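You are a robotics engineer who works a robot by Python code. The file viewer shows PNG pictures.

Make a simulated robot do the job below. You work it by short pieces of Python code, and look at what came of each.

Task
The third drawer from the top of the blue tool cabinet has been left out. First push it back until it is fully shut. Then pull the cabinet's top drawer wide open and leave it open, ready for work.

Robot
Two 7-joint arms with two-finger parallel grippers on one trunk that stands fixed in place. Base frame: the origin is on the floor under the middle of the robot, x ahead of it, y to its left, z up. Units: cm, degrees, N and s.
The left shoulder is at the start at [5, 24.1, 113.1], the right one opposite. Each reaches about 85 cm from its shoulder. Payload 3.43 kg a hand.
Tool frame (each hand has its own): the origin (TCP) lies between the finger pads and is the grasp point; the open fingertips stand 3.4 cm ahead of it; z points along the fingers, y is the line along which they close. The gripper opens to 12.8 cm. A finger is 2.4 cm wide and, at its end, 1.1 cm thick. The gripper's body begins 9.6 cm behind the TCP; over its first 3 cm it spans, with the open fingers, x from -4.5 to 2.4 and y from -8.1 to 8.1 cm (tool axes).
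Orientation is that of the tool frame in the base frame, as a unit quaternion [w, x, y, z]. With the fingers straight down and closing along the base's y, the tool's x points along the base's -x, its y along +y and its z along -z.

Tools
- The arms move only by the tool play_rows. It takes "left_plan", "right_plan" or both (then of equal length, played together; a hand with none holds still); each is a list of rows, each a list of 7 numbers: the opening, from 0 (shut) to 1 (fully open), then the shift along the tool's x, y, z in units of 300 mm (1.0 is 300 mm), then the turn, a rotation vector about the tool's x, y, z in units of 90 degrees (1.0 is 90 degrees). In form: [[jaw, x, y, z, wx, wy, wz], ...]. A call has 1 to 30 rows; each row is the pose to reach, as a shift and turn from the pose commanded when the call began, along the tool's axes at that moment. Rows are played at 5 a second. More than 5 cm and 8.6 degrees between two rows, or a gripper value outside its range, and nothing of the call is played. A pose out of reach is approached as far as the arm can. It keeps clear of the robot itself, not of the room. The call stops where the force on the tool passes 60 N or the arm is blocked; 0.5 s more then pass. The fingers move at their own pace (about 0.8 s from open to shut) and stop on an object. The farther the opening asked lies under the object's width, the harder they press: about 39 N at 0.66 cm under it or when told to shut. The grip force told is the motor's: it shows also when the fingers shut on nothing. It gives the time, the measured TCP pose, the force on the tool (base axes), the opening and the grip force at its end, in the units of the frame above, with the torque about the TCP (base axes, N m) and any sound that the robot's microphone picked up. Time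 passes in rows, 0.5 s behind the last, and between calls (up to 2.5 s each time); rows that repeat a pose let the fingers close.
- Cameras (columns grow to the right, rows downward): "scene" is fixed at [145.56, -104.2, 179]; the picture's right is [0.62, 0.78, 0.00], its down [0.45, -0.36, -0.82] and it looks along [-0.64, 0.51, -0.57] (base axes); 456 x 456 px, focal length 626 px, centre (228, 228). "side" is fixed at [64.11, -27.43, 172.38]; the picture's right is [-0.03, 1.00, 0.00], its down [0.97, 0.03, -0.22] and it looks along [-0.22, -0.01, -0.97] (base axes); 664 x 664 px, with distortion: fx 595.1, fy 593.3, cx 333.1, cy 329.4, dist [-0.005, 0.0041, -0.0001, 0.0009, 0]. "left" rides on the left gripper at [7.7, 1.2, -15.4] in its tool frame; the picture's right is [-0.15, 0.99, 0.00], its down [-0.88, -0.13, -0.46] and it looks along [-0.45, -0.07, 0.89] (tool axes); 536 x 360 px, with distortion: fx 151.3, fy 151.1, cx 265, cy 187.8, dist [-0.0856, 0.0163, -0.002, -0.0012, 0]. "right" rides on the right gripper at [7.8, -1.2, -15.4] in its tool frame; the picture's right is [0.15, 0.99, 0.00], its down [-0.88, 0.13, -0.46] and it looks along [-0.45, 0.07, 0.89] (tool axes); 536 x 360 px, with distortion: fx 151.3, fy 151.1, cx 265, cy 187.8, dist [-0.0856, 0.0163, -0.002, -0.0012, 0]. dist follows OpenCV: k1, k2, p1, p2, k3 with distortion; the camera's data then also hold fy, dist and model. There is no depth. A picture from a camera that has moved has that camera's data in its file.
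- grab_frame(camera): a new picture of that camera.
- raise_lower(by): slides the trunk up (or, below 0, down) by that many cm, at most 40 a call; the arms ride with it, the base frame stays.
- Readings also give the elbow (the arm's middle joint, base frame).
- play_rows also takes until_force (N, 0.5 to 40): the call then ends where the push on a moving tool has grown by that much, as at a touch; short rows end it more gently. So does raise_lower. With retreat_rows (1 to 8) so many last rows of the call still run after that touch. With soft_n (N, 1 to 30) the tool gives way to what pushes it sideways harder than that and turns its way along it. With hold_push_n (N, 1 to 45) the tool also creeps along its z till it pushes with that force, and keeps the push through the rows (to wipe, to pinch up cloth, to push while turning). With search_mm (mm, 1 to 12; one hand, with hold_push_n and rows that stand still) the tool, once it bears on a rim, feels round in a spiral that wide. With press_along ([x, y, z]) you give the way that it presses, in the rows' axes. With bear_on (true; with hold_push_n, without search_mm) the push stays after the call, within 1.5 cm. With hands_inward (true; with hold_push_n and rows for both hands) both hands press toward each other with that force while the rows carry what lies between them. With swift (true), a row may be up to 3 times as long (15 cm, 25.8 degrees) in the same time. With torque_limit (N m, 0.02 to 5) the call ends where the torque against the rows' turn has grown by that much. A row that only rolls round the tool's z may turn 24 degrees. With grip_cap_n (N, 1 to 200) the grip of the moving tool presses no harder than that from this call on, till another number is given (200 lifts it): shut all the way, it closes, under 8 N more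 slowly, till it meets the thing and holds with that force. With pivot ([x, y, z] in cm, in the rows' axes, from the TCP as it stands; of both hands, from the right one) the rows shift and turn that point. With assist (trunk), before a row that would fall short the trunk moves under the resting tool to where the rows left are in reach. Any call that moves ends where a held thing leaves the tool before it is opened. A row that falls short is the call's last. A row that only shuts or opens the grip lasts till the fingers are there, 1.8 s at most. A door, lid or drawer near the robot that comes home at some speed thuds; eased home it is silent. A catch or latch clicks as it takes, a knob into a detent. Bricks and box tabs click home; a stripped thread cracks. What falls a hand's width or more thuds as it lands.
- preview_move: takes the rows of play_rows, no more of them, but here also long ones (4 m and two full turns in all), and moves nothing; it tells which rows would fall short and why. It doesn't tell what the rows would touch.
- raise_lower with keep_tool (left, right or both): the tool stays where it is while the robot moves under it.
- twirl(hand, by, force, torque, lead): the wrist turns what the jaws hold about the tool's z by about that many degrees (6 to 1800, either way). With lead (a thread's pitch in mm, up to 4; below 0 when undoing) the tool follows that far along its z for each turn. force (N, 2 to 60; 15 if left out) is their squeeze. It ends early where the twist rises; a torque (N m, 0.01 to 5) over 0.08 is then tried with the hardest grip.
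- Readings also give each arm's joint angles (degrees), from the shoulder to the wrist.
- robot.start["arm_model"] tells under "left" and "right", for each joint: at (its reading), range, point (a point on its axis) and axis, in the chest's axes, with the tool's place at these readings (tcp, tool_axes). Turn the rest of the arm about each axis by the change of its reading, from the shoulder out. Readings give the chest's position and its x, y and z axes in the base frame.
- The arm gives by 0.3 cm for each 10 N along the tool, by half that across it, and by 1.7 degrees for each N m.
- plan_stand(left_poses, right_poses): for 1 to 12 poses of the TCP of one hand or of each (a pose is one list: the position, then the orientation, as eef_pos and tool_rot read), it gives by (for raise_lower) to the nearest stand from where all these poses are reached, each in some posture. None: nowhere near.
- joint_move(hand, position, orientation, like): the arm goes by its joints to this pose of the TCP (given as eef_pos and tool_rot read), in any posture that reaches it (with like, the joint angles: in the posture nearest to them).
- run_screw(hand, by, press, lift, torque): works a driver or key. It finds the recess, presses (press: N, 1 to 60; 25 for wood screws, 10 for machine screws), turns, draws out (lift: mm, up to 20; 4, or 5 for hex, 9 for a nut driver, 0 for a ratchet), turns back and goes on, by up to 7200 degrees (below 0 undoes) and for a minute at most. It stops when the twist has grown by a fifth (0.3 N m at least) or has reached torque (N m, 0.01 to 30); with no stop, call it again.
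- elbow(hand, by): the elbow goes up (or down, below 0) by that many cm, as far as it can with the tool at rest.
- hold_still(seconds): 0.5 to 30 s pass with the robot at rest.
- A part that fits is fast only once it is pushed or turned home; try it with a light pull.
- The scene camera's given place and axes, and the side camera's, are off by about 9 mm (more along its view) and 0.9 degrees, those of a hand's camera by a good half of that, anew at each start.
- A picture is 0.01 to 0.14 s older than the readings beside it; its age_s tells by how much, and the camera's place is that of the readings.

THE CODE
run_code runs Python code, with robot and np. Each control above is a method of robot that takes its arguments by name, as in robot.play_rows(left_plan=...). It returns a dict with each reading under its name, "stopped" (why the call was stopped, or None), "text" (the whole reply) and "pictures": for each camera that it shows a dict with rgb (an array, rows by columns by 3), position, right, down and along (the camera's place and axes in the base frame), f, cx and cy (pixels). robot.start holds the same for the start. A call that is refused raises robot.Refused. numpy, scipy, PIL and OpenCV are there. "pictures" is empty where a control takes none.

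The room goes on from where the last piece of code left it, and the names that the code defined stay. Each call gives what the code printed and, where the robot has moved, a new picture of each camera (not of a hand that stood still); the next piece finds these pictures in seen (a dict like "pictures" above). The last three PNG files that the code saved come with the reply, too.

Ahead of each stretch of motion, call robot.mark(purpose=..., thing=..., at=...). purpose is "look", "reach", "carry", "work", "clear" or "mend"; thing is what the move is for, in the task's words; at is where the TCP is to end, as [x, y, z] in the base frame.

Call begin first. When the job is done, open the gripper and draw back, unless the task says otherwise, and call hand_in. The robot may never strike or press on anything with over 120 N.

Request:
begin()

```text
The code runs in /workdir/runs/start0.
time_s: 0.0
left_eef_pos: [37.35, 0.81, 111.14]
left_tool_rot: [-0.001, -0.001, 1.0, 0.0]
left_ft_force: [0.4, -0.6, 0.8]
left_torque: [0.01, -0.03, -0.01]
left_finger_gap: 12.81
left_gripper_force: 0.0
left_joint angles: [113.3, 12.9, -76.9, 91.7, -65.7, 106.4, -94.9]
left_elbow: [33.33, 29.13, 125.49]
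right_eef_pos: [39.25, -46.62, 110.56]
right_tool_rot: [0.0, 0.0, 1.0, 0.0]
right_ft_force: [0.7, 0.2, -0.2]
right_torque: [0.03, -0.03, 0.0]
right_finger_gap: 12.81
right_gripper_force: 0.1
right_joint angles: [106.1, -12.2, 70.3, 89.7, 73.1, 112.4, 96.3]
right_elbow: [34.2, -19.23, 122.3]
trunk travel left (down, up): [-30.2, 9.9]
chest position: [-0.12, 0.03, 113.21]
chest axes: [[1.0, 0.0, 0.0], [0.0, 1.0, 0.0], [0.0, 0.0, 1.0]]
at 0 s; pictures: scene, right, left, side
```

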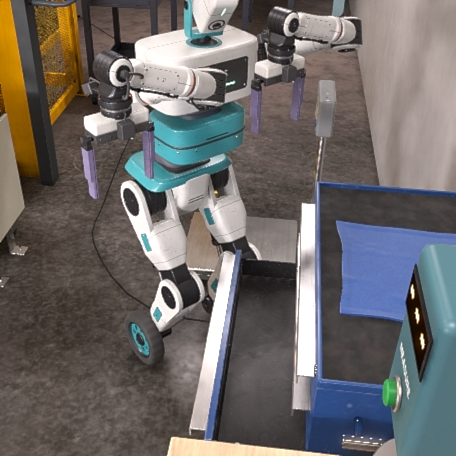

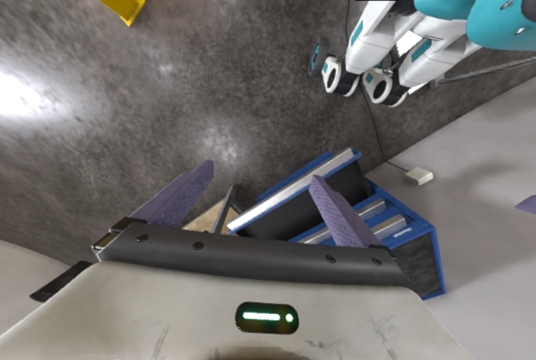

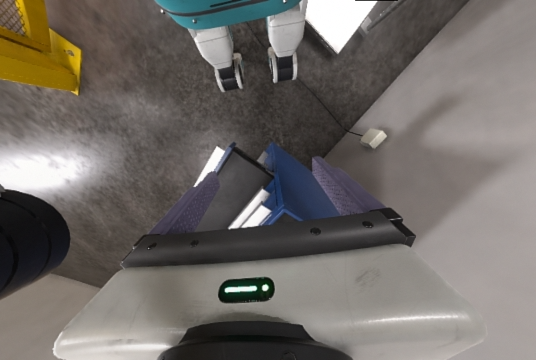

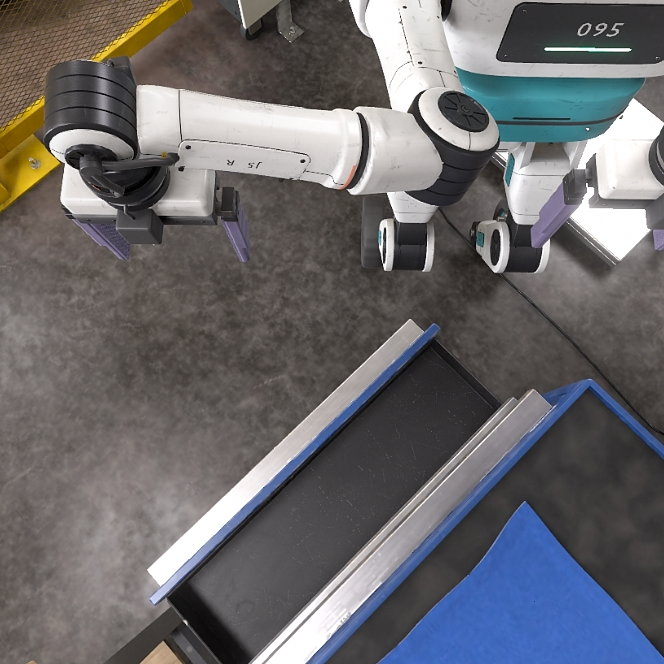

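```python
import cv2, json
from PIL import Image
S=robot.start
print(S.keys())
print(S['arm_model'])
for k,p in S['pictures'].items():
    print(k,{a:b for a,b in p.items() if a!='rgb'})
def up(p,name,box=None,s=3):
    im=Image.fromarray(p['rgb'])
    if box: im=im.crop(box)
    im=im.resize((im.width*s,im.height*s),Image.LANCZOS); im.save(name)
P=S['pictures']
up(P['scene'],'scene.png',(156,156,456,456),4)
up(P['right'],'right.png',(200,120,470,320),5)
up(P['left'],'left.png',(170,120,340,250),6)
```

```text
dict_keys(['stopped', 'text', 'time_s', 'left_eef_pos', 'left_tool_rot', 'left_ft_force', 'left_torque', 'left_finger_gap', 'left_gripper_force', 'left_joint angles', 'left_elbow', 'right_eef_pos', 'right_tool_rot', 'right_ft_force', 'right_torque', 'right_finger_gap', 'right_gripper_force', 'right_joint angles', 'right_elbow', 'trunk travel left (down, up)', 'chest position', 'chest axes', 'pictures', 'arm_model'])
{'left': {'at': [113.26, 12.9, -76.9, 91.73, -65.73, 106.37, -94.9], 'range': [[-66.0, 170.0], [-23.0, 147.0], [-147.0, 147.0], [2.0, 144.0], [-164.0, 164.0], [-115.0, 115.0], [-172.0, 172.0]], 'point': [[5.0, 17.68, 0.0], [5.0, 24.12, 0.0], [13.33, 26.19, 3.58], [32.98, 29.14, 12.52], [35.58, 20.35, 16.02], [37.27, 0.86, 21.78], [37.27, 0.85, 16.28]], 'axis': [[0.0, -1.0, 0.0], [-0.3949, 0.0, 0.9187], [-0.8955, -0.2233, -0.3849], [0.4311, -0.221, -0.8748], [-0.0831, 0.9557, -0.2824], [0.9963, 0.0864, -0.0007], [0.0006, 0.0006, 1.0]], 'slides': [False, False, False, False, False, False, False], 'tcp': [37.26, 0.84, -1.82], 'tool_axes': [[-1.0, -0.0011, 0.0006], [-0.0011, 1.0, -0.0006], [-0.0006, -0.0006, -1.0]]}, 'right': {'at': [106.05, -12.24, 70.26, 89.72, 73.12, 112.37, 96.35], 'range': [[-66.0, 170.0], [-23.0, 147.0], [-147.0, 147.0], [2.0, 144.0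], [-164.0, 164.0], [-115.0, 115.0], [-172.0, 172.0]], 'point': [[5.0, -17.67, 0.0], [5.0, -24.11, 0.0], [13.73, -22.14, 2.51], [34.31, -19.38, 9.14], [37.18, -27.77, 13.33], [39.28, -46.51, 21.1], [39.28, -46.52, 15.6]], 'axis': [[0.0, -1.0, 0.0], [0.2765, 0.0, -0.961], [0.9392, 0.212, 0.2702], [0.3291, -0.3301, -0.8847], [0.1029, -0.9188, 0.381], [0.9938, 0.1113, 0.0], [0.0, -0.0004, -1.0]], 'slides': [False, False, False, False, False, False, False], 'tcp': [39.28, -46.52, -2.5], 'tool_axes': [[-1.0, -0.0007, 0.0], [-0.0007, 1.0, -0.0004], [0.0, -0.0004, -1.0]]}}
scene {'position': array([ 145.56, -104.2 ,  179.  ]), 'right': array([0.6223, 0.7828, 0.    ]), 'down': array([ 0.4492, -0.3571, -0.819 ]), 'along': array([-0.6411,  0.5097, -0.5738]), 'f': 626.4, 'cx': 228.0, 'cy': 228.0, 'age_s': 0.07}
right {'position': array([ 31.6 , -47.65, 125.88]), 'right': array([-1.473e-01,  9.891e-01, -2.000e-04]), 'down': array([0.8808, 0.1313, 0.4549]), 'along': array([ 0.45  ,  0.0668, -0.8905]), 'f': 151.3, 'cx': 265.0, 'cy': 187.8, 'fy': 151.1, 'dist': array([-0.0856,  0.0163, -0.002 , -0.0012,  0.    ]), 'model': 'radial', 'age_s': 0.044}
left {'position': array([ 29.41,   2.03, 126.74]), 'right': array([ 0.144 ,  0.9896, -0.0018]), 'down': array([ 0.8814, -0.1274,  0.455 ]), 'along': array([ 0.4501, -0.0671, -0.8905]), 'f': 151.3, 'cx': 265.0, 'cy': 187.8, 'fy': 151.1, 'dist': array([-0.0856,  0.0163, -0.002 , -0.0012,  0.    ]), 'model': 'radial', 'age_s': 0.025}
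side {'position': array([ 64.11, -27.43, 172.38]), 'right': array([-0.0264,  0.9997,  0.    ]), 'down': array([ 0.9742,  0.0257, -0.2244]), 'along': array([-0.2243, -0.0059, -0.9745]), 'f': 595.1, 'cx': 333.1, 'cy': 329.4, 'fy': 593.3, 'dist': array([-0.005 ,  0.0041, -0.0001,  0.0009,  0.    ]), 'model': 'radial', 'age_s': 0.052}
at 0 s; pictures: scene.png, right.png, left.png
```

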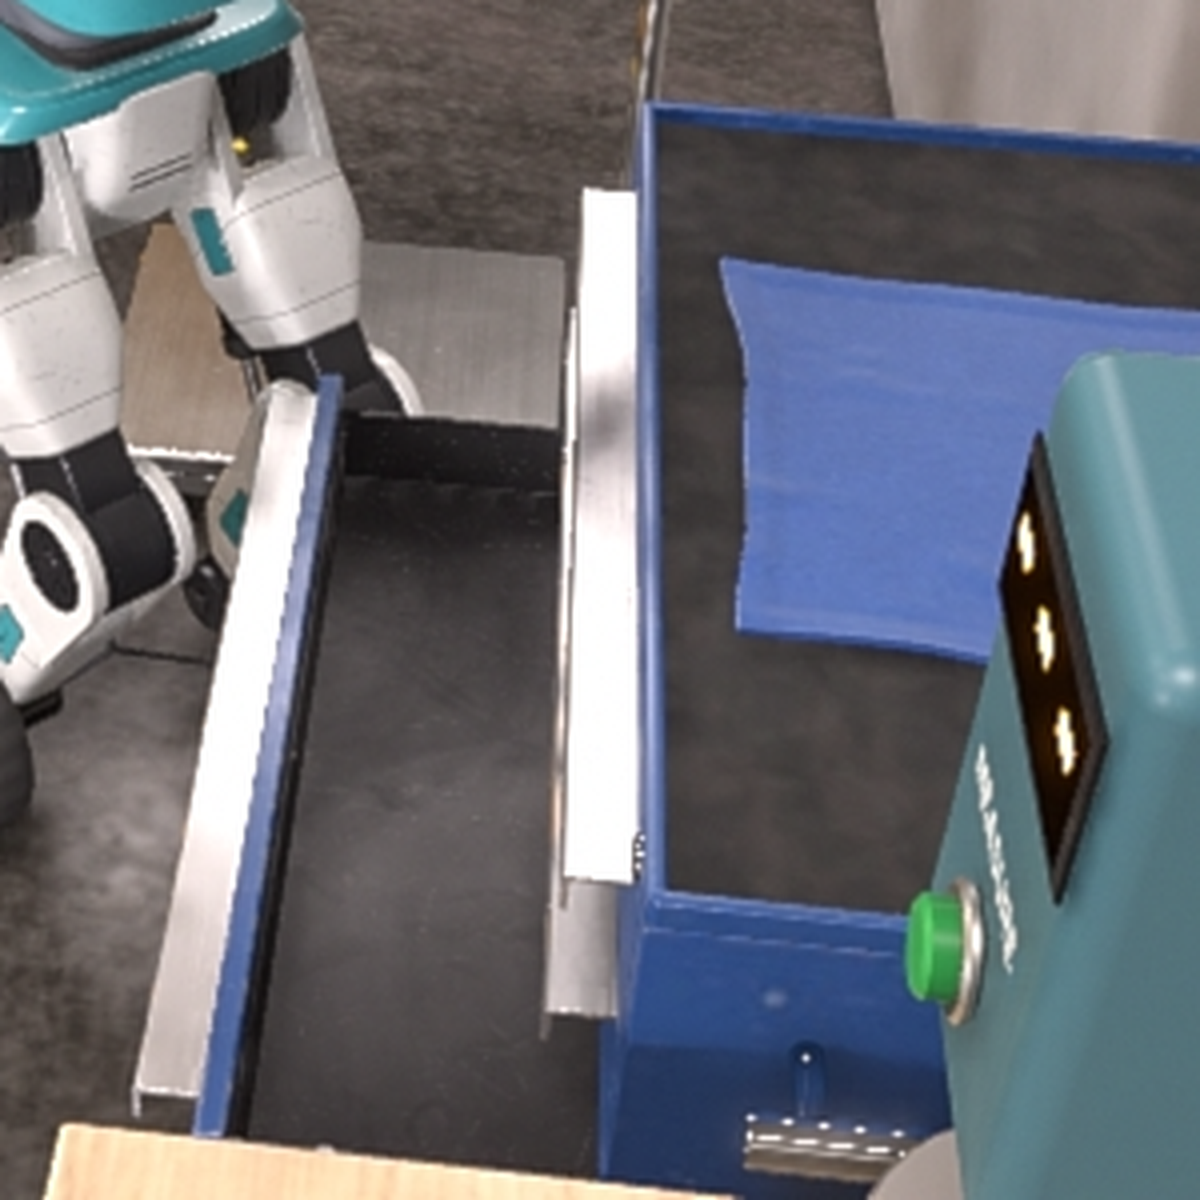

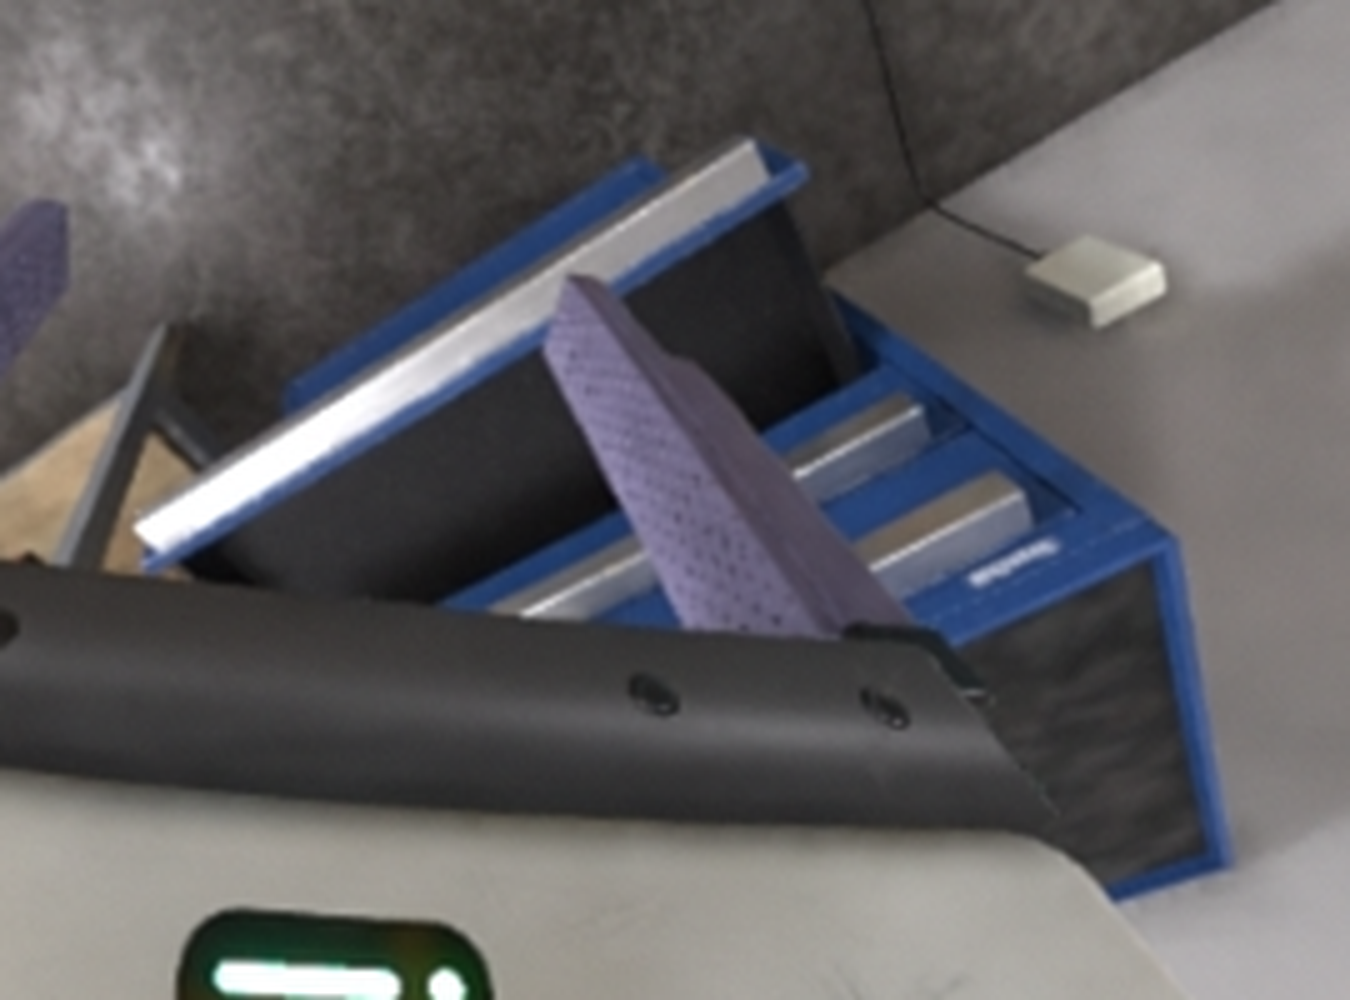

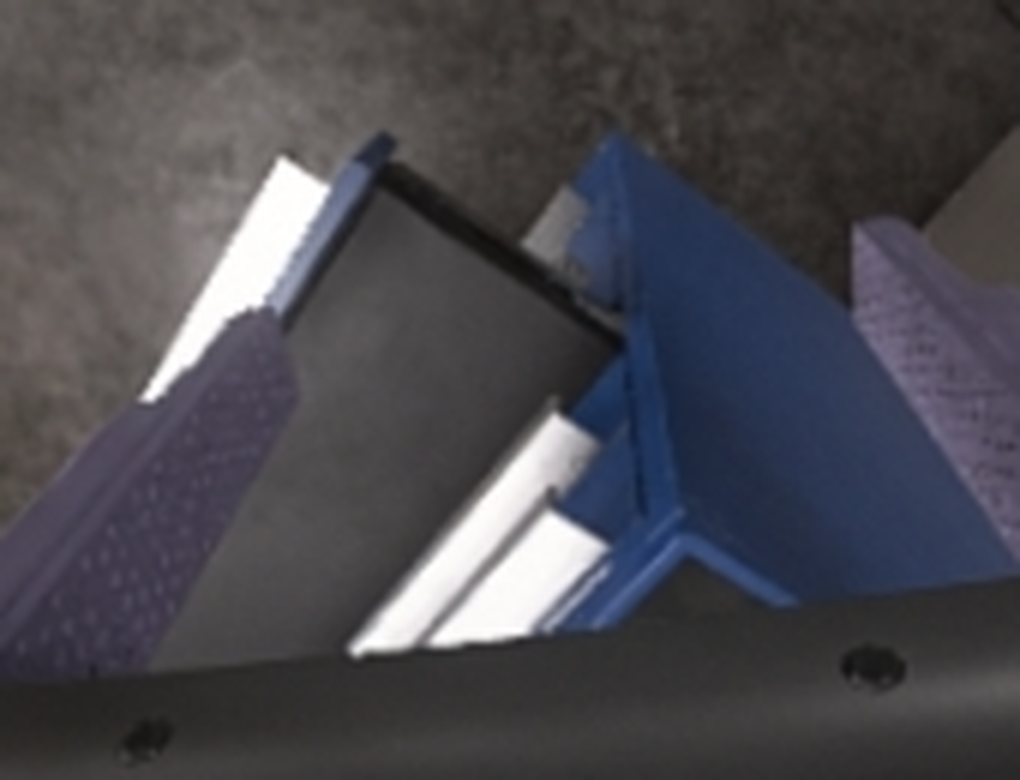

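```python
up(P['side'],'s1.png',(380,300,620,460),6)
up(P['side'],'s2.png',(120,520,380,664),6)
up(P['scene'],'s3.png',(176,350,336,450),9)
```

```text
at 0 s; pictures: s1.png, s2.png, s3.png
```

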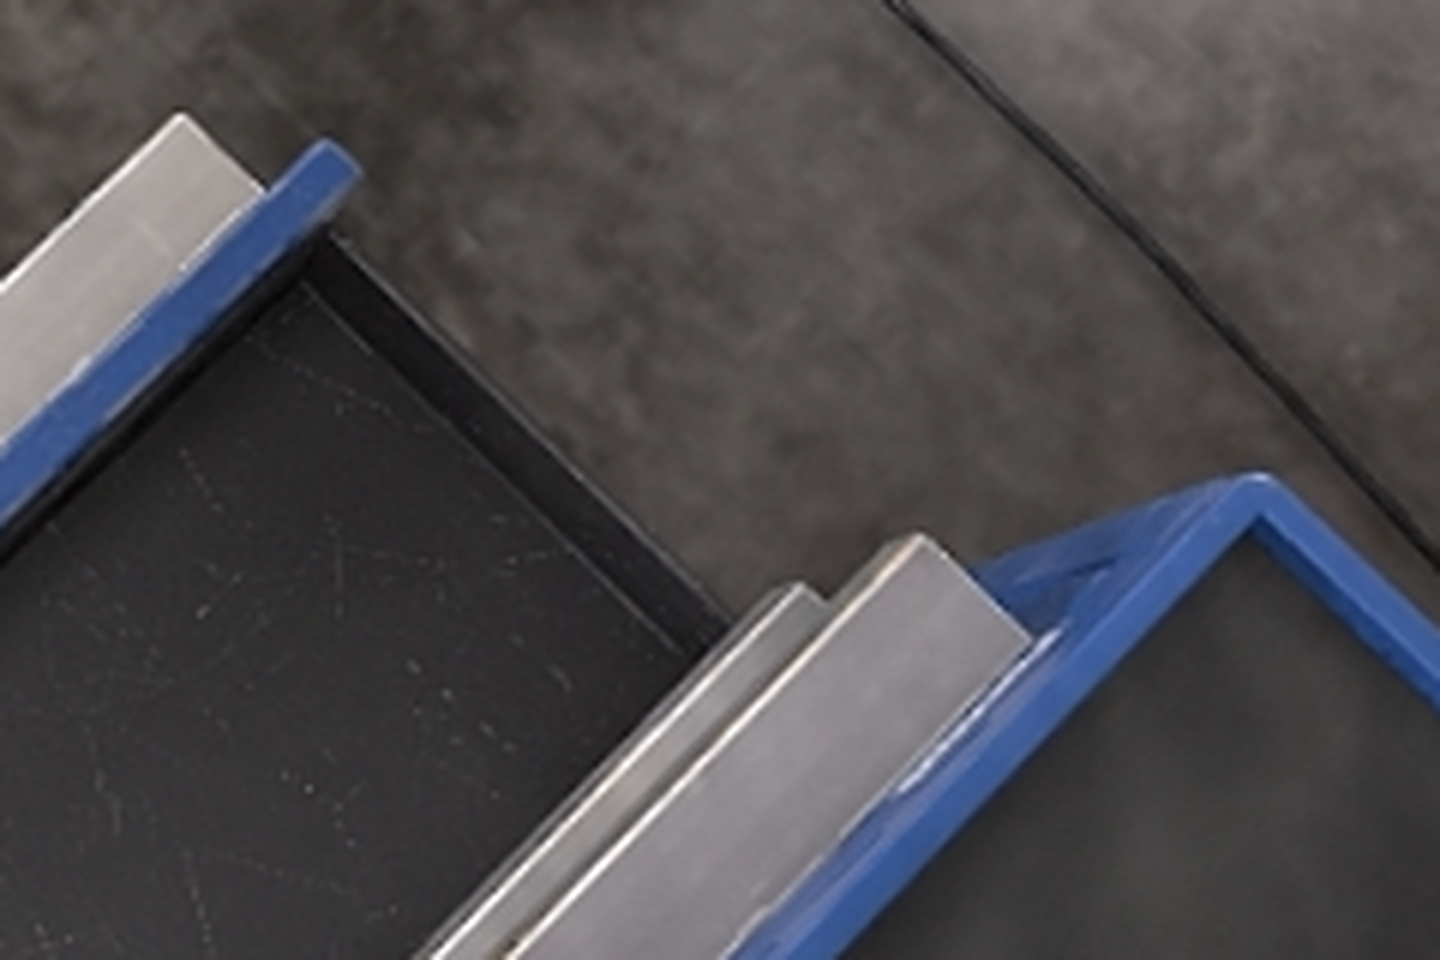

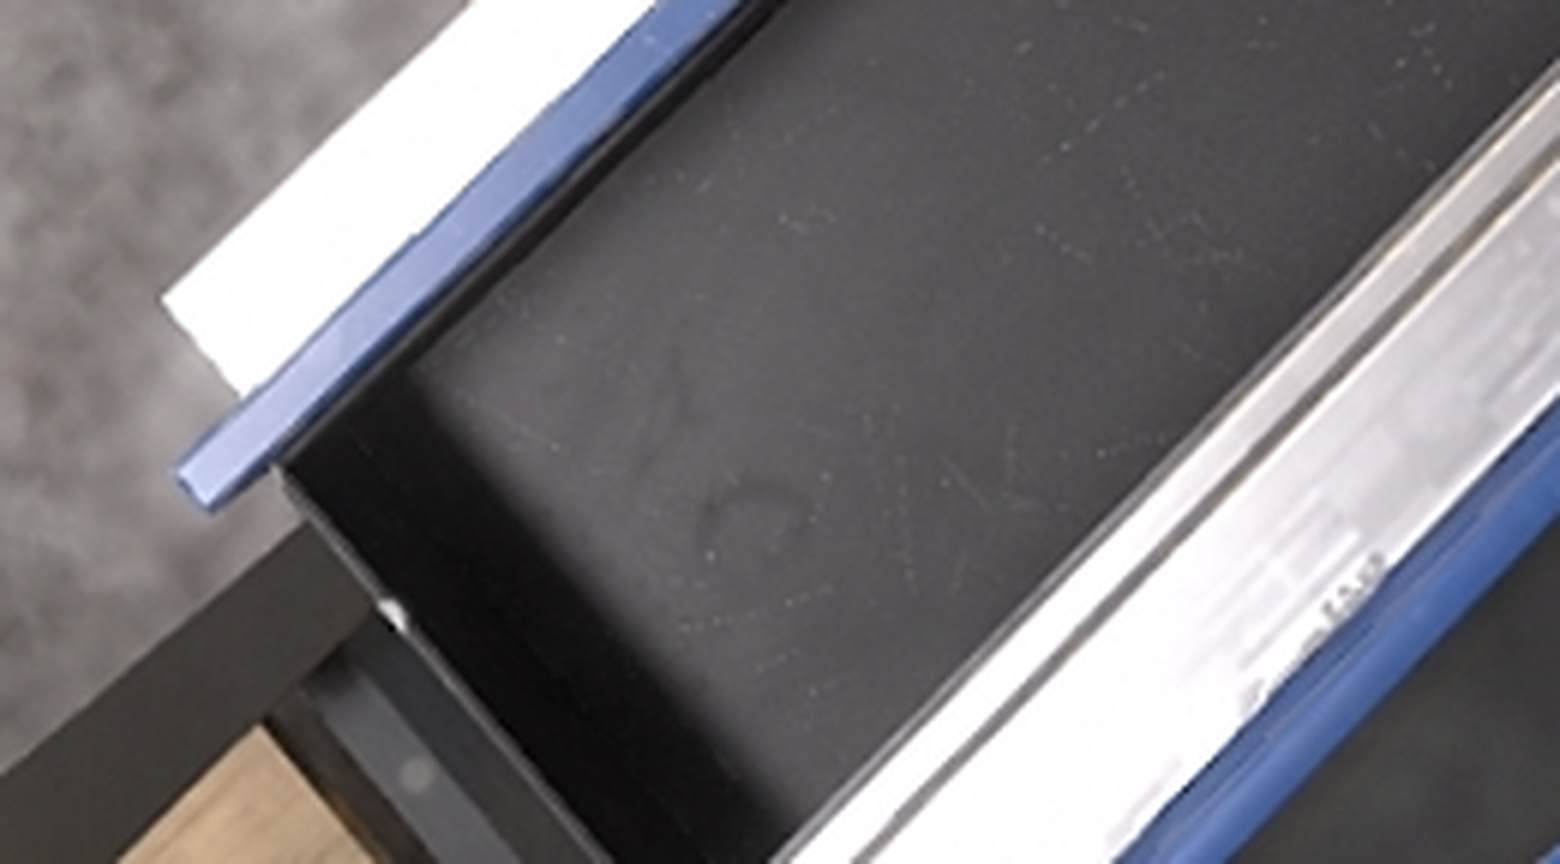

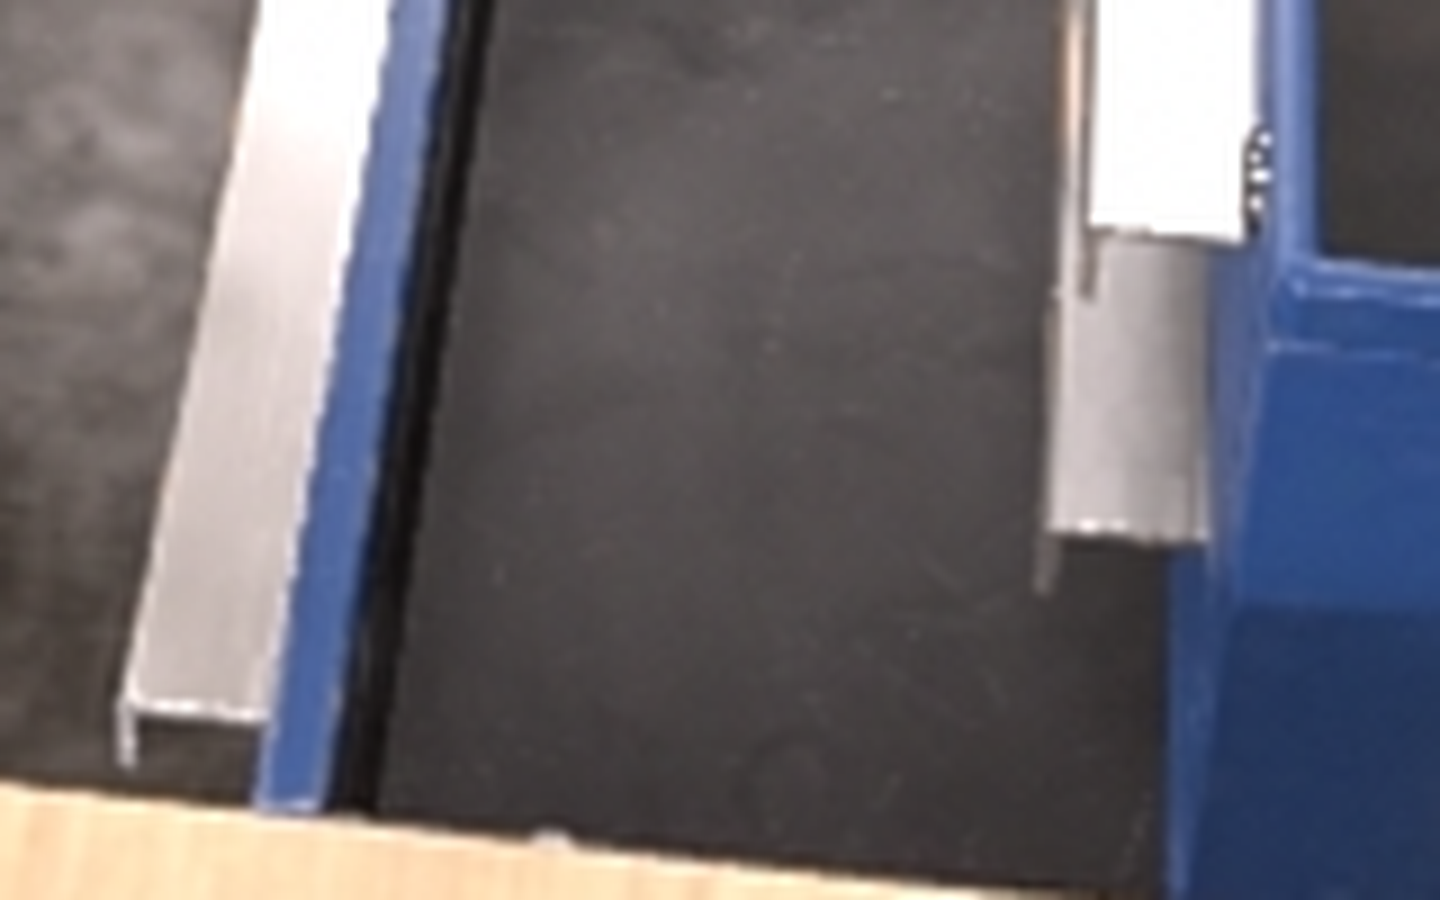

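```python
from scipy.spatial.transform import Rotation as Rot, Slerp
from scipy.optimize import least_squares
np.set_printoptions(precision=2,suppress=True)
def KD(p): return np.array([[p['f'],0,p['cx']],[0,p.get('fy',p['f']),p['cy']],[0,0,1.]]), np.array(p.get('dist',np.zeros(5)),float)
def ray(p,uv):
    K,D=KD(p)
    n=cv2.undistortPointsIter(np.array([[uv]],float),K,D,None,None,(3,100,1e-9))[0,0]
    d=n[0]*p['right']+n[1]*p['down']+p['along']
    return np.array(p['position'],float), d/np.linalg.norm(d)
def proj(p,X):
    K,D=KD(p); X=np.atleast_2d(X).astype(float)
    M=np.array([p['right'],p['down'],p['along']])
    c=(X-p['position'])@M.T
    return cv2.projectPoints(c,np.zeros(3),np.zeros(3),K,D)[0][:,0]
def tri(obs):
    A=np.zeros((3,3));b=np.zeros(3)
    for p,uv in obs:
        o,d=ray(p,uv);M=np.eye(3)-np.outer(d,d);A+=M;b+=M@o
    X=np.linalg.solve(A,b)
    return X,[np.round(proj(p,X)[0]-uv,1) for p,uv in obs]
def c(x0,y0,s): return lambda x,y:(x0+x/s-.5,y0+y/s-.5)
sc=c(156,156,4);rt=c(200,120,5);lf=c(170,120,6);s1=c(380,300,6);s2=c(120,520,6);s3=c(176,350,9)
OBS={
'h3_near_front':[('side',s1(181,112)),('scene',sc(272,388)),('right',rt(751,143)),('left',lf(282,157))],
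'h3_far_front':[('side',s2(161,298)),('scene',s3(122,700)),('right',rt(135,527))],
'f3_near_top':[('side',s1(326,137)),('scene',sc(322,376)),('right',rt(803,163)),('left',lf(357,157))],
'h1_near_front':[('side',s1(922,535)),('scene',sc(583,189)),('right',rt(1020,492)),('left',lf(551,508))],
'h2_near_front':[('side',s1(803,583)),('scene',sc(571,310)),('right',rt(918,407)),('left',lf(555,412))],
'top_corner':[('side',s1(1262,474)),('scene',sc(645,103)),('right',rt(1174,540)),('left',lf(685,533))],
}
for k,o in OBS.items():
    print(k,*tri([(P[n],uv) for n,uv in o]))
    print('   fixed only',*tri([(P[n],uv) for n,uv in o[:2]]))
```

```text
h3_near_front [ 37.66 -16.65  73.33] [array([-9.8, -7.7]), array([ 9.5, -0. ]), array([-0.3, -1.5]), array([-0.4,  0.5])]
   fixed only [ 37.25 -16.66  72.84] [array([-10.2,  -9.2]), array([8.5, 0.7])]
h3_far_front [ 79.26 -58.25  73.24] [array([-11.6, -10.1]), array([12.8,  0.7]), array([-0.2, -0.4])]
   fixed only [ 79.16 -58.3   73.  ] [array([-11.4, -11. ]), array([12.3,  1.3])]
f3_near_top [ 38.32 -12.41  73.13] [array([-9.5, -7.2]), array([10.2, -1. ]), array([-1. , -1.8]), array([-0.7,  0.4])]
   fixed only [ 37.74 -12.48  72.3 ] [array([-10.6,  -9.3]), array([8.6, 0.4])]
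h1_near_front [52.03 -2.49 92.09] [array([-14. ,  -8.7]), array([ 9.7, -2.5]), array([-0.5, -2.1]), array([-0.5,  1. ])]
   fixed only [51.64 -2.29 91.4 ] [array([-14.2, -10.8]), array([ 9. , -1.1])]
h2_near_front [51.97 -2.44 82.49] [array([-13.2,  -8.2]), array([10. , -2.5]), array([-0.6, -1.7]), array([-0.3,  0.6])]
   fixed only [51.52 -2.2  81.63] [array([-13.3, -10.3]), array([ 9.2, -1. ])]
top_corner [51.26  3.31 96.42] [array([-15.7,  -8. ]), array([ 9.4, -3.8]), array([-1.4, -2.7]), array([-0.4,  1.2])]
   fixed only [50.72  3.79 95.34] [array([-15.5, -10.7]), array([ 8.8, -1.6])]
at 0 s; pictures: none, as the robot has not moved
```

```python
from PIL import ImageDraw
def Rq(q): return Rot.from_quat([q[1],q[2],q[3],q[0]])
def qR(R): q=R.as_quat(); return [q[3],q[0],q[1],q[2]]
def tips(r,h):
    p=np.array(r[h+'_eef_pos']);R=Rq(r[h+'_tool_rot']);g=r[h+'_finger_gap']/2
    return np.array([p+R.apply([0,s*(g+.4),3.4]) for s in(-1,1)])
def ov(p,name,box,s,pts=(),lines=()):
    im=Image.fromarray(p['rgb']).crop(box); im=im.resize((im.width*s,im.height*s),Image.LANCZOS)
    d=ImageDraw.Draw(im)
    f=lambda X:[((u+.5-box[0])*s,(v+.5-box[1])*s) for u,v in proj(p,X)]
    if len(pts):
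        for u,v in f(pts): d.ellipse([u-3,v-3,u+3,v+3],outline='red')
    for a,b in lines: d.line(f(np.linspace(a,b,20)),fill='red')
    im.save(name)
T=np.vstack([tips(S,'right'),tips(S,'left')])
ov(P['side'],'a.png',(60,170,290,290),6,T)
ov(P['side'],'b.png',(500,160,664,280),6,T)
ov(P['scene'],'c.png',(70,70,320,210),6,T)
for n in P: print(n,proj(P[n],T))
```

```text
scene [[105.69 195.35]
 [158.59 175.54]
 [265.28 129.1 ]
 [303.56 114.96]]
right [[213.08 168.53]
 [313.11 182.34]
 [518.48 201.12]
 [643.35 214.57]]
left [[-34.26 224.56]
 [ 46.27 214.79]
 [216.72 183.36]
 [314.86 170.1 ]]
side [[115.9  241.72]
 [232.36 244.56]
 [524.45 234.56]
 [642.4  237.25]]
at 0 s; pictures: a.png, b.png, c.png
```

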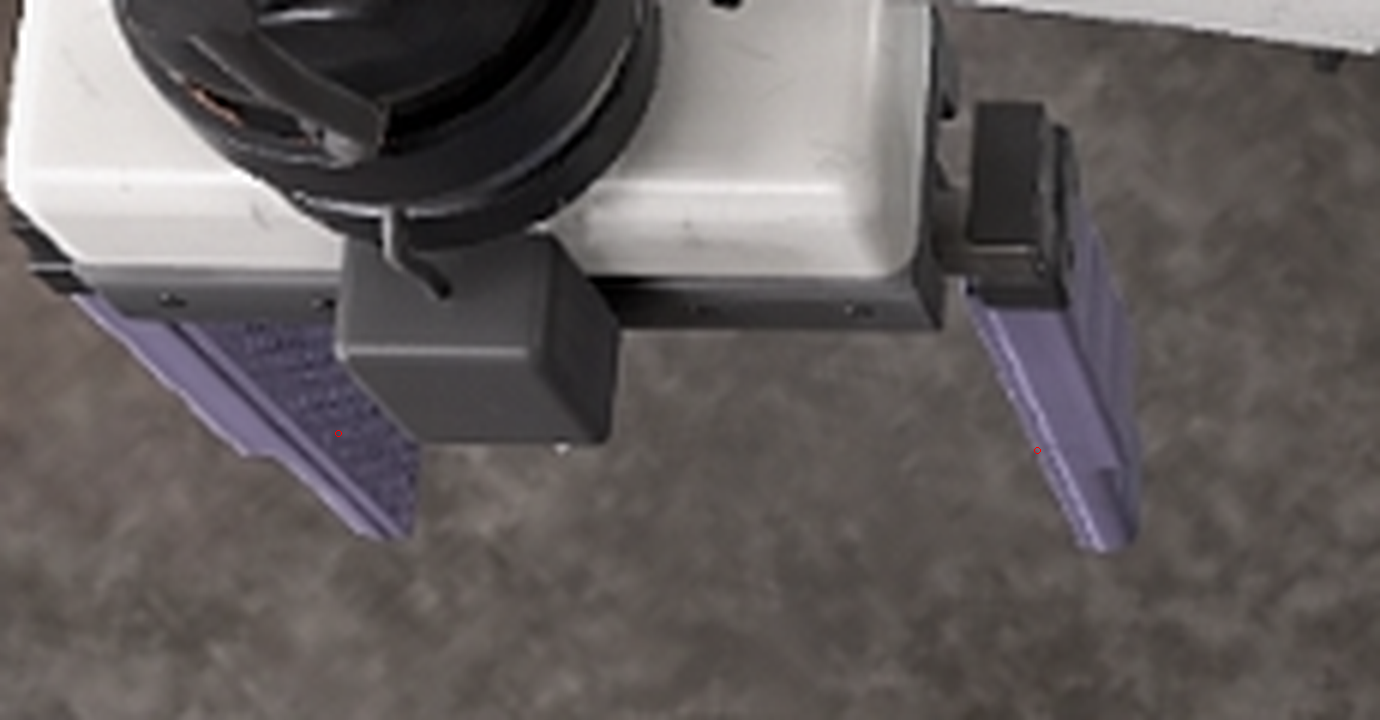

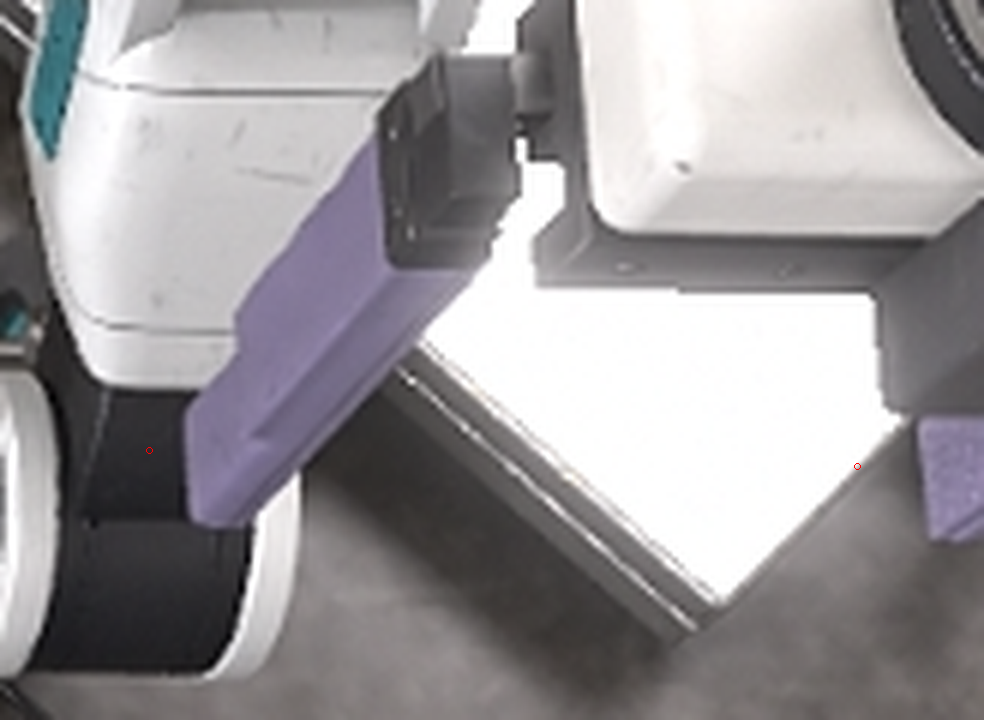

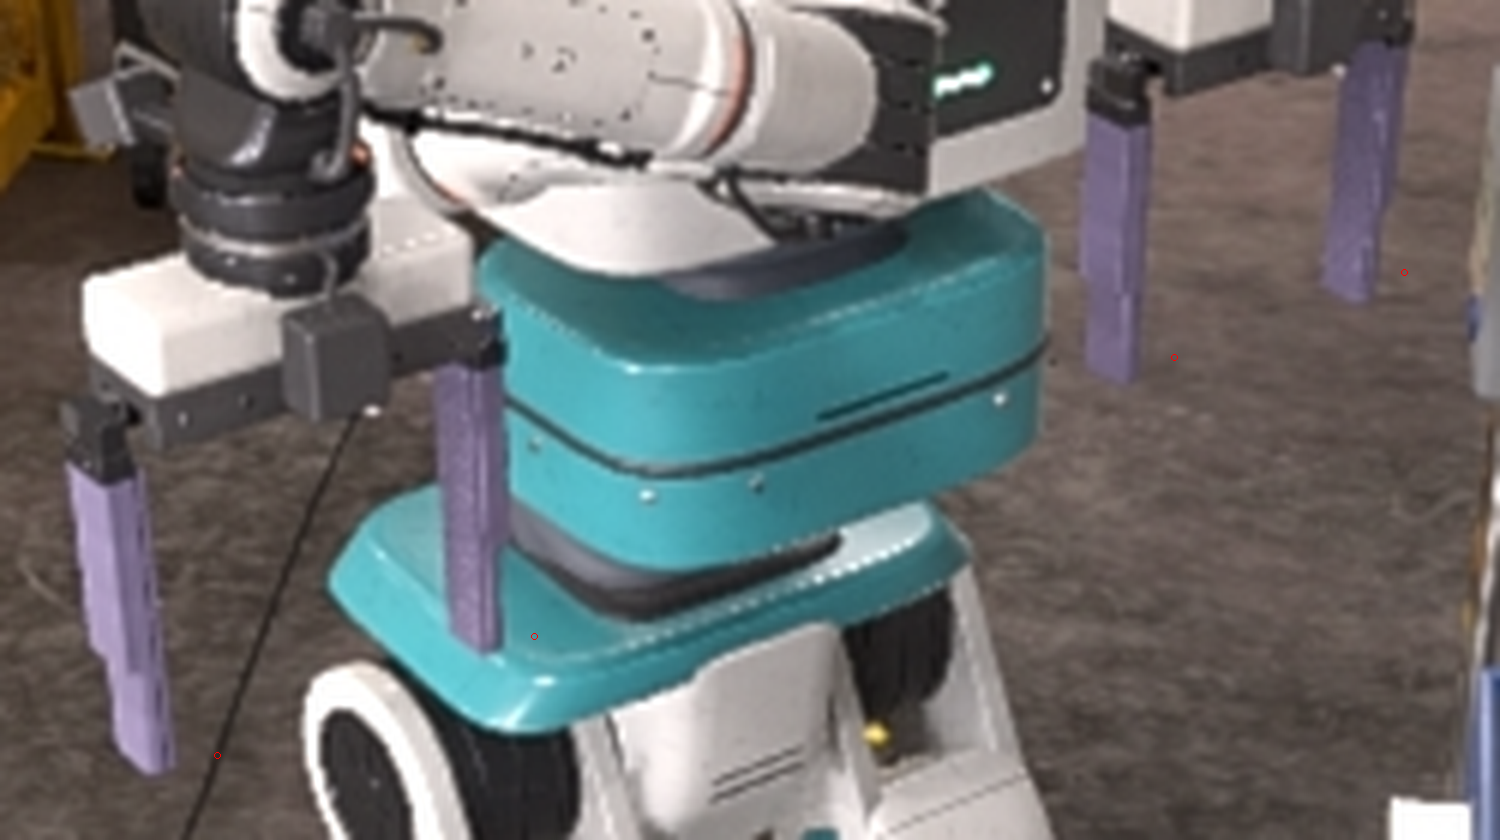

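```python
a_=c(60,170,6);b_=c(500,160,6);c_=c(70,70,6)
known=[('side',[40.3,-53.55,107.2],a_(385,540)),('side',[40.3,-39.7,107.2],a_(1105,550)),('side',[38.4,-6.1,107.8],b_(222,525)),('side',[38.4,7.25,107.8],b_(932,540)),
('scene',[39.25,-53.55,107.2],c_(143,760)),('scene',[39.25,-39.7,107.2],c_(473,640)),('scene',[37.35,-6.1,107.8],c_(1113,371)),('scene',[37.35,7.75,107.8],c_(1350,291))]
def adj(p,e):
    q=dict(p);R=Rot.from_rotvec(np.radians(e[3:6]))
    q['position']=p['position']+e[:3]
    for k in('right','down','along'): q[k]=R.apply(p[k])
    return q
names=['x0','y0','th','L','d','z1','z2','z3','o3','lip','ztop','wt','nt','wf','zf']
g0=np.array([75,-21,-135,29.5,3.5,92,82.5,73,20,2.5,97,33.5,0,32,74.])
def frame(g):
    th=np.radians(g['th']); n=np.array([np.cos(th),np.sin(th),0]); t=np.cross([0,0,1],n)  # n out of the cabinet, t to far end
    return np.array([g['x0'],g['y0'],0]),n,t
def mdl(g):
    o,n,t=frame(g);W=lambda a,b,z:o+a*n+b*t+[0,0,z]
    return {'h3_near_front':W(g['o3']+g['d'],-g['L'],g['z3']),'h3_far_front':W(g['o3']+g['d'],g['L'],g['z3']),
    'f3_near_top':W(g['o3'],-g['wf'],g['zf']),'f3_far_top':W(g['o3'],g['wf'],g['zf']),'h1_near_front':W(g['d'],-g['L'],g['z1']),'h2_near_front':W(g['d'],-g['L'],g['z2']),
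    'top_corner':W(g['nt'],-g['wt'],g['ztop']),'top_far':W(g['nt'],g['wt'],g['ztop']),
    'h1_far_front':W(g['d'],g['L'],g['z1']),'h2_far_front':W(g['d'],g['L'],g['z2']),'h1_far_back':W(0,g['L'],g['z1']),'h2_far_back':W(0,g['L'],g['z2']),
    'h1_far_lip':W(g['d']-.15,g['L'],g['z1']-g['lip']),'h2_far_lip':W(g['d']-.15,g['L'],g['z2']-g['lip']),'h3_far_lip':W(g['o3']+g['d']-.15,g['L'],g['z3']-g['lip']),
    'h1_near_back':W(0,-g['L'],g['z1']),'h1_near_lip':W(g['d'],-g['L'],g['z1']-g['lip']),'h2_near_lip':W(g['d'],-g['L'],g['z2']-g['lip'])}
OBS.update({'f3_far_top':[('side',s2(172,470))],'top_far':[('scene',s3(1285,298))],'h1_far_front':[('scene',s3(1088,226))],'h2_far_front':[('scene',s3(1045,528))],
'h1_far_back':[('scene',s3(1243,242))],'h2_far_back':[('scene',s3(1203,541))],'h1_far_lip':[('scene',s3(1087,298))],'h2_far_lip':[('scene',s3(1044,594))],'h3_far_lip':[('scene',s3(126,768))],
'h1_near_back':[('side',s1(1032,638)),('left',lf(611,547))],'h1_near_lip':[('right',rt(998,470))],'h2_near_lip':[('right',rt(898,392))]})
cams=['scene','side','right','left']
def res(x):
    g=dict(zip(names,x[:len(names)]));E=x[len(names):].reshape(4,6)
    C={n:adj(P[n],e) for n,e in zip(cams,E)};M=mdl(g);r=[]
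    for k,o in OBS.items():
        for n,uv in o: r+=list((proj(C[n],M[k])[0]-uv)/.7)
    for n,X,uv in known: r+=list((proj(C[n],X)[0]-uv)/1.0)
    for n,e in zip(cams,E):
        s=1 if n in('scene','side') else .5
        r+=list(e[:3]/(.7*s))+list(e[3:]/(.6*s))
    return np.array(r)
sol=least_squares(res,np.r_[g0,np.zeros(24)],loss='soft_l1')
G=dict(zip(names,sol.x));E=sol.x[len(names):].reshape(4,6)
sd=np.sqrt(np.diag(np.linalg.inv(sol.jac.T@sol.jac)))
print({k:(round(v,2),round(s,2)) for (k,v),s in zip(G.items(),sd)});print(E);print(res(sol.x))
O,N,Tt=frame(G);print(O,N,Tt)
```

```text
{'x0': (np.float64(75.3), np.float64(0.15)), 'y0': (np.float64(-20.81), np.float64(0.14)), 'th': (np.float64(-135.22), np.float64(0.15)), 'L': (np.float64(29.15), np.float64(0.1)), 'd': (np.float64(3.31), np.float64(0.07)), 'z1': (np.float64(92.31), np.float64(0.26)), 'z2': (np.float64(82.87), np.float64(0.3)), 'z3': (np.float64(73.74), np.float64(0.31)), 'o3': (np.float64(20.08), np.float64(0.11)), 'lip': (np.float64(2.17), np.float64(0.14)), 'ztop': (np.float64(96.36), np.float64(0.28)), 'wt': (np.float64(33.96), np.float64(0.15)), 'nt': (np.float64(-0.33), np.float64(0.1)), 'wf': (np.float64(31.64), np.float64(0.15)), 'zf': (np.float64(73.63), np.float64(0.38))}
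[[ 0.09  0.53  0.66  0.78 -0.73 -0.28]
 [-0.49 -0.91 -0.4  -0.52  0.38 -0.48]
 [ 0.08  0.08 -0.24 -0.16 -0.06  0.08]
 [ 0.33 -0.05  0.21 -0.17 -0.26  0.07]]
[ 0.35  0.24 -0.58  1.58  0.81  0.26  0.15  0.28  0.16  0.25 -0.34  0.32
  0.07  0.56  0.3  -0.11 -0.2   0.1  -0.32 -0.38 -0.9   0.03 -0.17 -0.64
  0.09  0.28  0.46 -0.06  0.    0.51 -0.52  0.04  0.04 -0.43  0.3   0.49
  0.09  0.56  0.03 -0.07  0.34 -0.36 -0.72 -1.52  1.17 -0.35 -0.29 -0.32
 -0.03 -1.16 -0.8  -0.12  0.32  0.18  0.67 -0.09  0.12  0.68 -0.84  0.07
  0.35  0.31  0.32 -0.71  0.31  0.32 -0.68 -0.28 -0.83  0.07  0.41  0.27
  0.16 -0.04 -0.46 -0.08  0.31  0.66 -0.34 -0.23  0.62 -0.16  0.01  0.21
  0.11 -0.03 -0.22 -0.55  0.12  0.76  0.94  1.3  -1.21 -0.47 -0.7  -1.3
 -0.56 -0.87  0.63 -0.8   0.22  0.23 -0.69 -0.53 -0.2   0.25  0.93 -0.15
  0.6  -0.56 -0.88  0.23]
[ 75.3  -20.81   0.  ] [-0.71 -0.7   0.  ] [ 0.7  -0.71  0.  ]
at 0 s; pictures: none, as the robot has not moved
```

```python
Z=np.array([0,0,1.])
W=lambda n,t,z:O+n*N+t*Tt+z*Z
toC=lambda p:np.array([(np.array(p)-O)@N,(np.array(p)-O)@Tt,p[2]])
def ori(pitch,roll,yaw=0):
    # roll 0: tool x down; +-90: fingers close vertically
    a=np.radians(pitch); f=Rot.from_rotvec(Z*np.radians(yaw)).apply(-N)
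    z=f*np.cos(a)-Z*np.sin(a); y=np.cross(Z,f); x=np.cross(y,z)
    return Rot.from_matrix(np.c_[x,y,z])*Rot.from_rotvec([0,0,np.radians(roll)])
def rows(p0,R0,poses):
    return [[float(j),*(R0.inv().apply(np.array(p)-p0)/30),*((R0.inv()*R).as_rotvec()/(np.pi/2))] for j,p,R in poses]
AM=S['arm_model']['right']
def fk(q,chest=np.array([-0.12,0.03,113.1])):
    R=Rot.identity();t=np.zeros(3);pts=[]
    for i in range(7):
        p=np.array(AM['point'][i]);r=Rot.from_rotvec(np.array(AM['axis'][i])*np.radians(q[i]-AM['at'][i]))
        pts.append(R.apply(p)+t+chest)
        t=R.apply(p-r.apply(p))+t;R=R*r
    return R.apply(AM['tcp'])+t+chest,R*Rot.from_matrix(np.array(AM['tool_axes']).T),pts
rng=np.array(AM['range'])
def ik(p,R,q0,w=.01):
    def f(q):
        a,b,_=fk(q);return np.r_[a-p,np.degrees((b*R.inv()).as_rotvec())*.5,w*(q-q0)]
    s=least_squares(f,np.clip(q0,rng[:,0]+2.1,rng[:,1]-2.1),bounds=(rng[:,0]+2,rng[:,1]-2));return s.x,np.linalg.norm(s.fun[:6])
p0=np.array(S['right_eef_pos']);R0=Rq(S['right_tool_rot'])
for roll in(90,-90):
    way=[(0,W(29,-6,74.3),ori(30,roll)),(0,W(6.5,-6,74.3),ori(30,roll)),(.5,W(11,-6,91.2),ori(0,roll)),(.5,W(4,-6,91.2),ori(0,roll)),(0,W(44,-6,91.2),ori(0,roll))]
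    print('roll',roll,'x',ori(0,roll).apply([1,0,0]),'turn',np.degrees((R0.inv()*way[0][2]).magnitude()))
    print(robot.preview_move(right_plan=rows(p0,R0,way))['text'])
    q=np.array(AM['at']);pa,Ra=p0,R0
    for j,p,R in way:
        sl=Slerp([0,1],Rot.concatenate([Ra,R]))
        for s in np.linspace(0,1,12)[1:]: q,e=ik(pa+(p-pa)*s,sl(s),q)
        pa,Ra=p,R;print(q,round(e,2),'elbow',fk(q)[2][3],toC(fk(q)[2][3]))
```

```text
roll 90 x [-0.7   0.71 -0.  ] turn 73.84216245187672
every row is in reach
[ 79.46   6.41 132.    79.69 131.7   97.98 121.11] 0.0 elbow [ 34.76 -29.02 106.18] [ 34.57 -22.73 106.18]
[ 80.81  -7.35 137.    57.29 136.1   69.1  139.4 ] 0.0 elbow [ 35.17 -21.47 106.72] [ 28.96 -27.8  106.72]
[ 94.26  -2.09 143.75  77.88 143.87 101.34 128.32] 0.0 elbow [ 35.94 -24.14 113.79] [ 30.29 -25.36 113.79]
[ 92.34  -6.05 145.    67.86 148.04  90.95 132.21] 0.0 elbow [ 35.87 -21.96 112.73] [ 28.8  -26.96 112.73]
[106.6   48.65 145.    81.54  88.75 113.   108.18] 0.4 elbow [ 24.15 -48.11 117.13] [ 55.54 -16.65 117.13]
roll -90 x [ 0.7  -0.71 -0.  ] turn 141.10376175662248
every row is in reach
[ 61.18  -3.88 106.11  79.73 162.   109.91 -40.26] 0.01 elbow [ 31.83 -23.91  97.65] [ 33.04 -28.42  97.65]
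[ 67.46 -15.32 105.25  57.3  160.85  77.41 -26.52] 0.0 elbow [ 32.77 -17.76 100.96] [ 28.05 -32.13 100.96]
[ 85.68 -10.8  127.18  77.9  162.   107.09 -40.11] 0.0 elbow [ 35.45 -19.84 109.58] [ 27.61 -28.76 109.58]
[ 86.23 -12.7  130.27  67.88 162.    94.88 -39.37] 0.0 elbow [ 35.31 -18.76 109.8 ] [ 26.95 -29.63 109.8 ]
[106.62  48.65 145.    81.54  88.73 113.   -71.82] 0.39 elbow [ 24.14 -48.11 117.14] [ 55.55 -16.65 117.14]
at 0 s; pictures: scene, side
```

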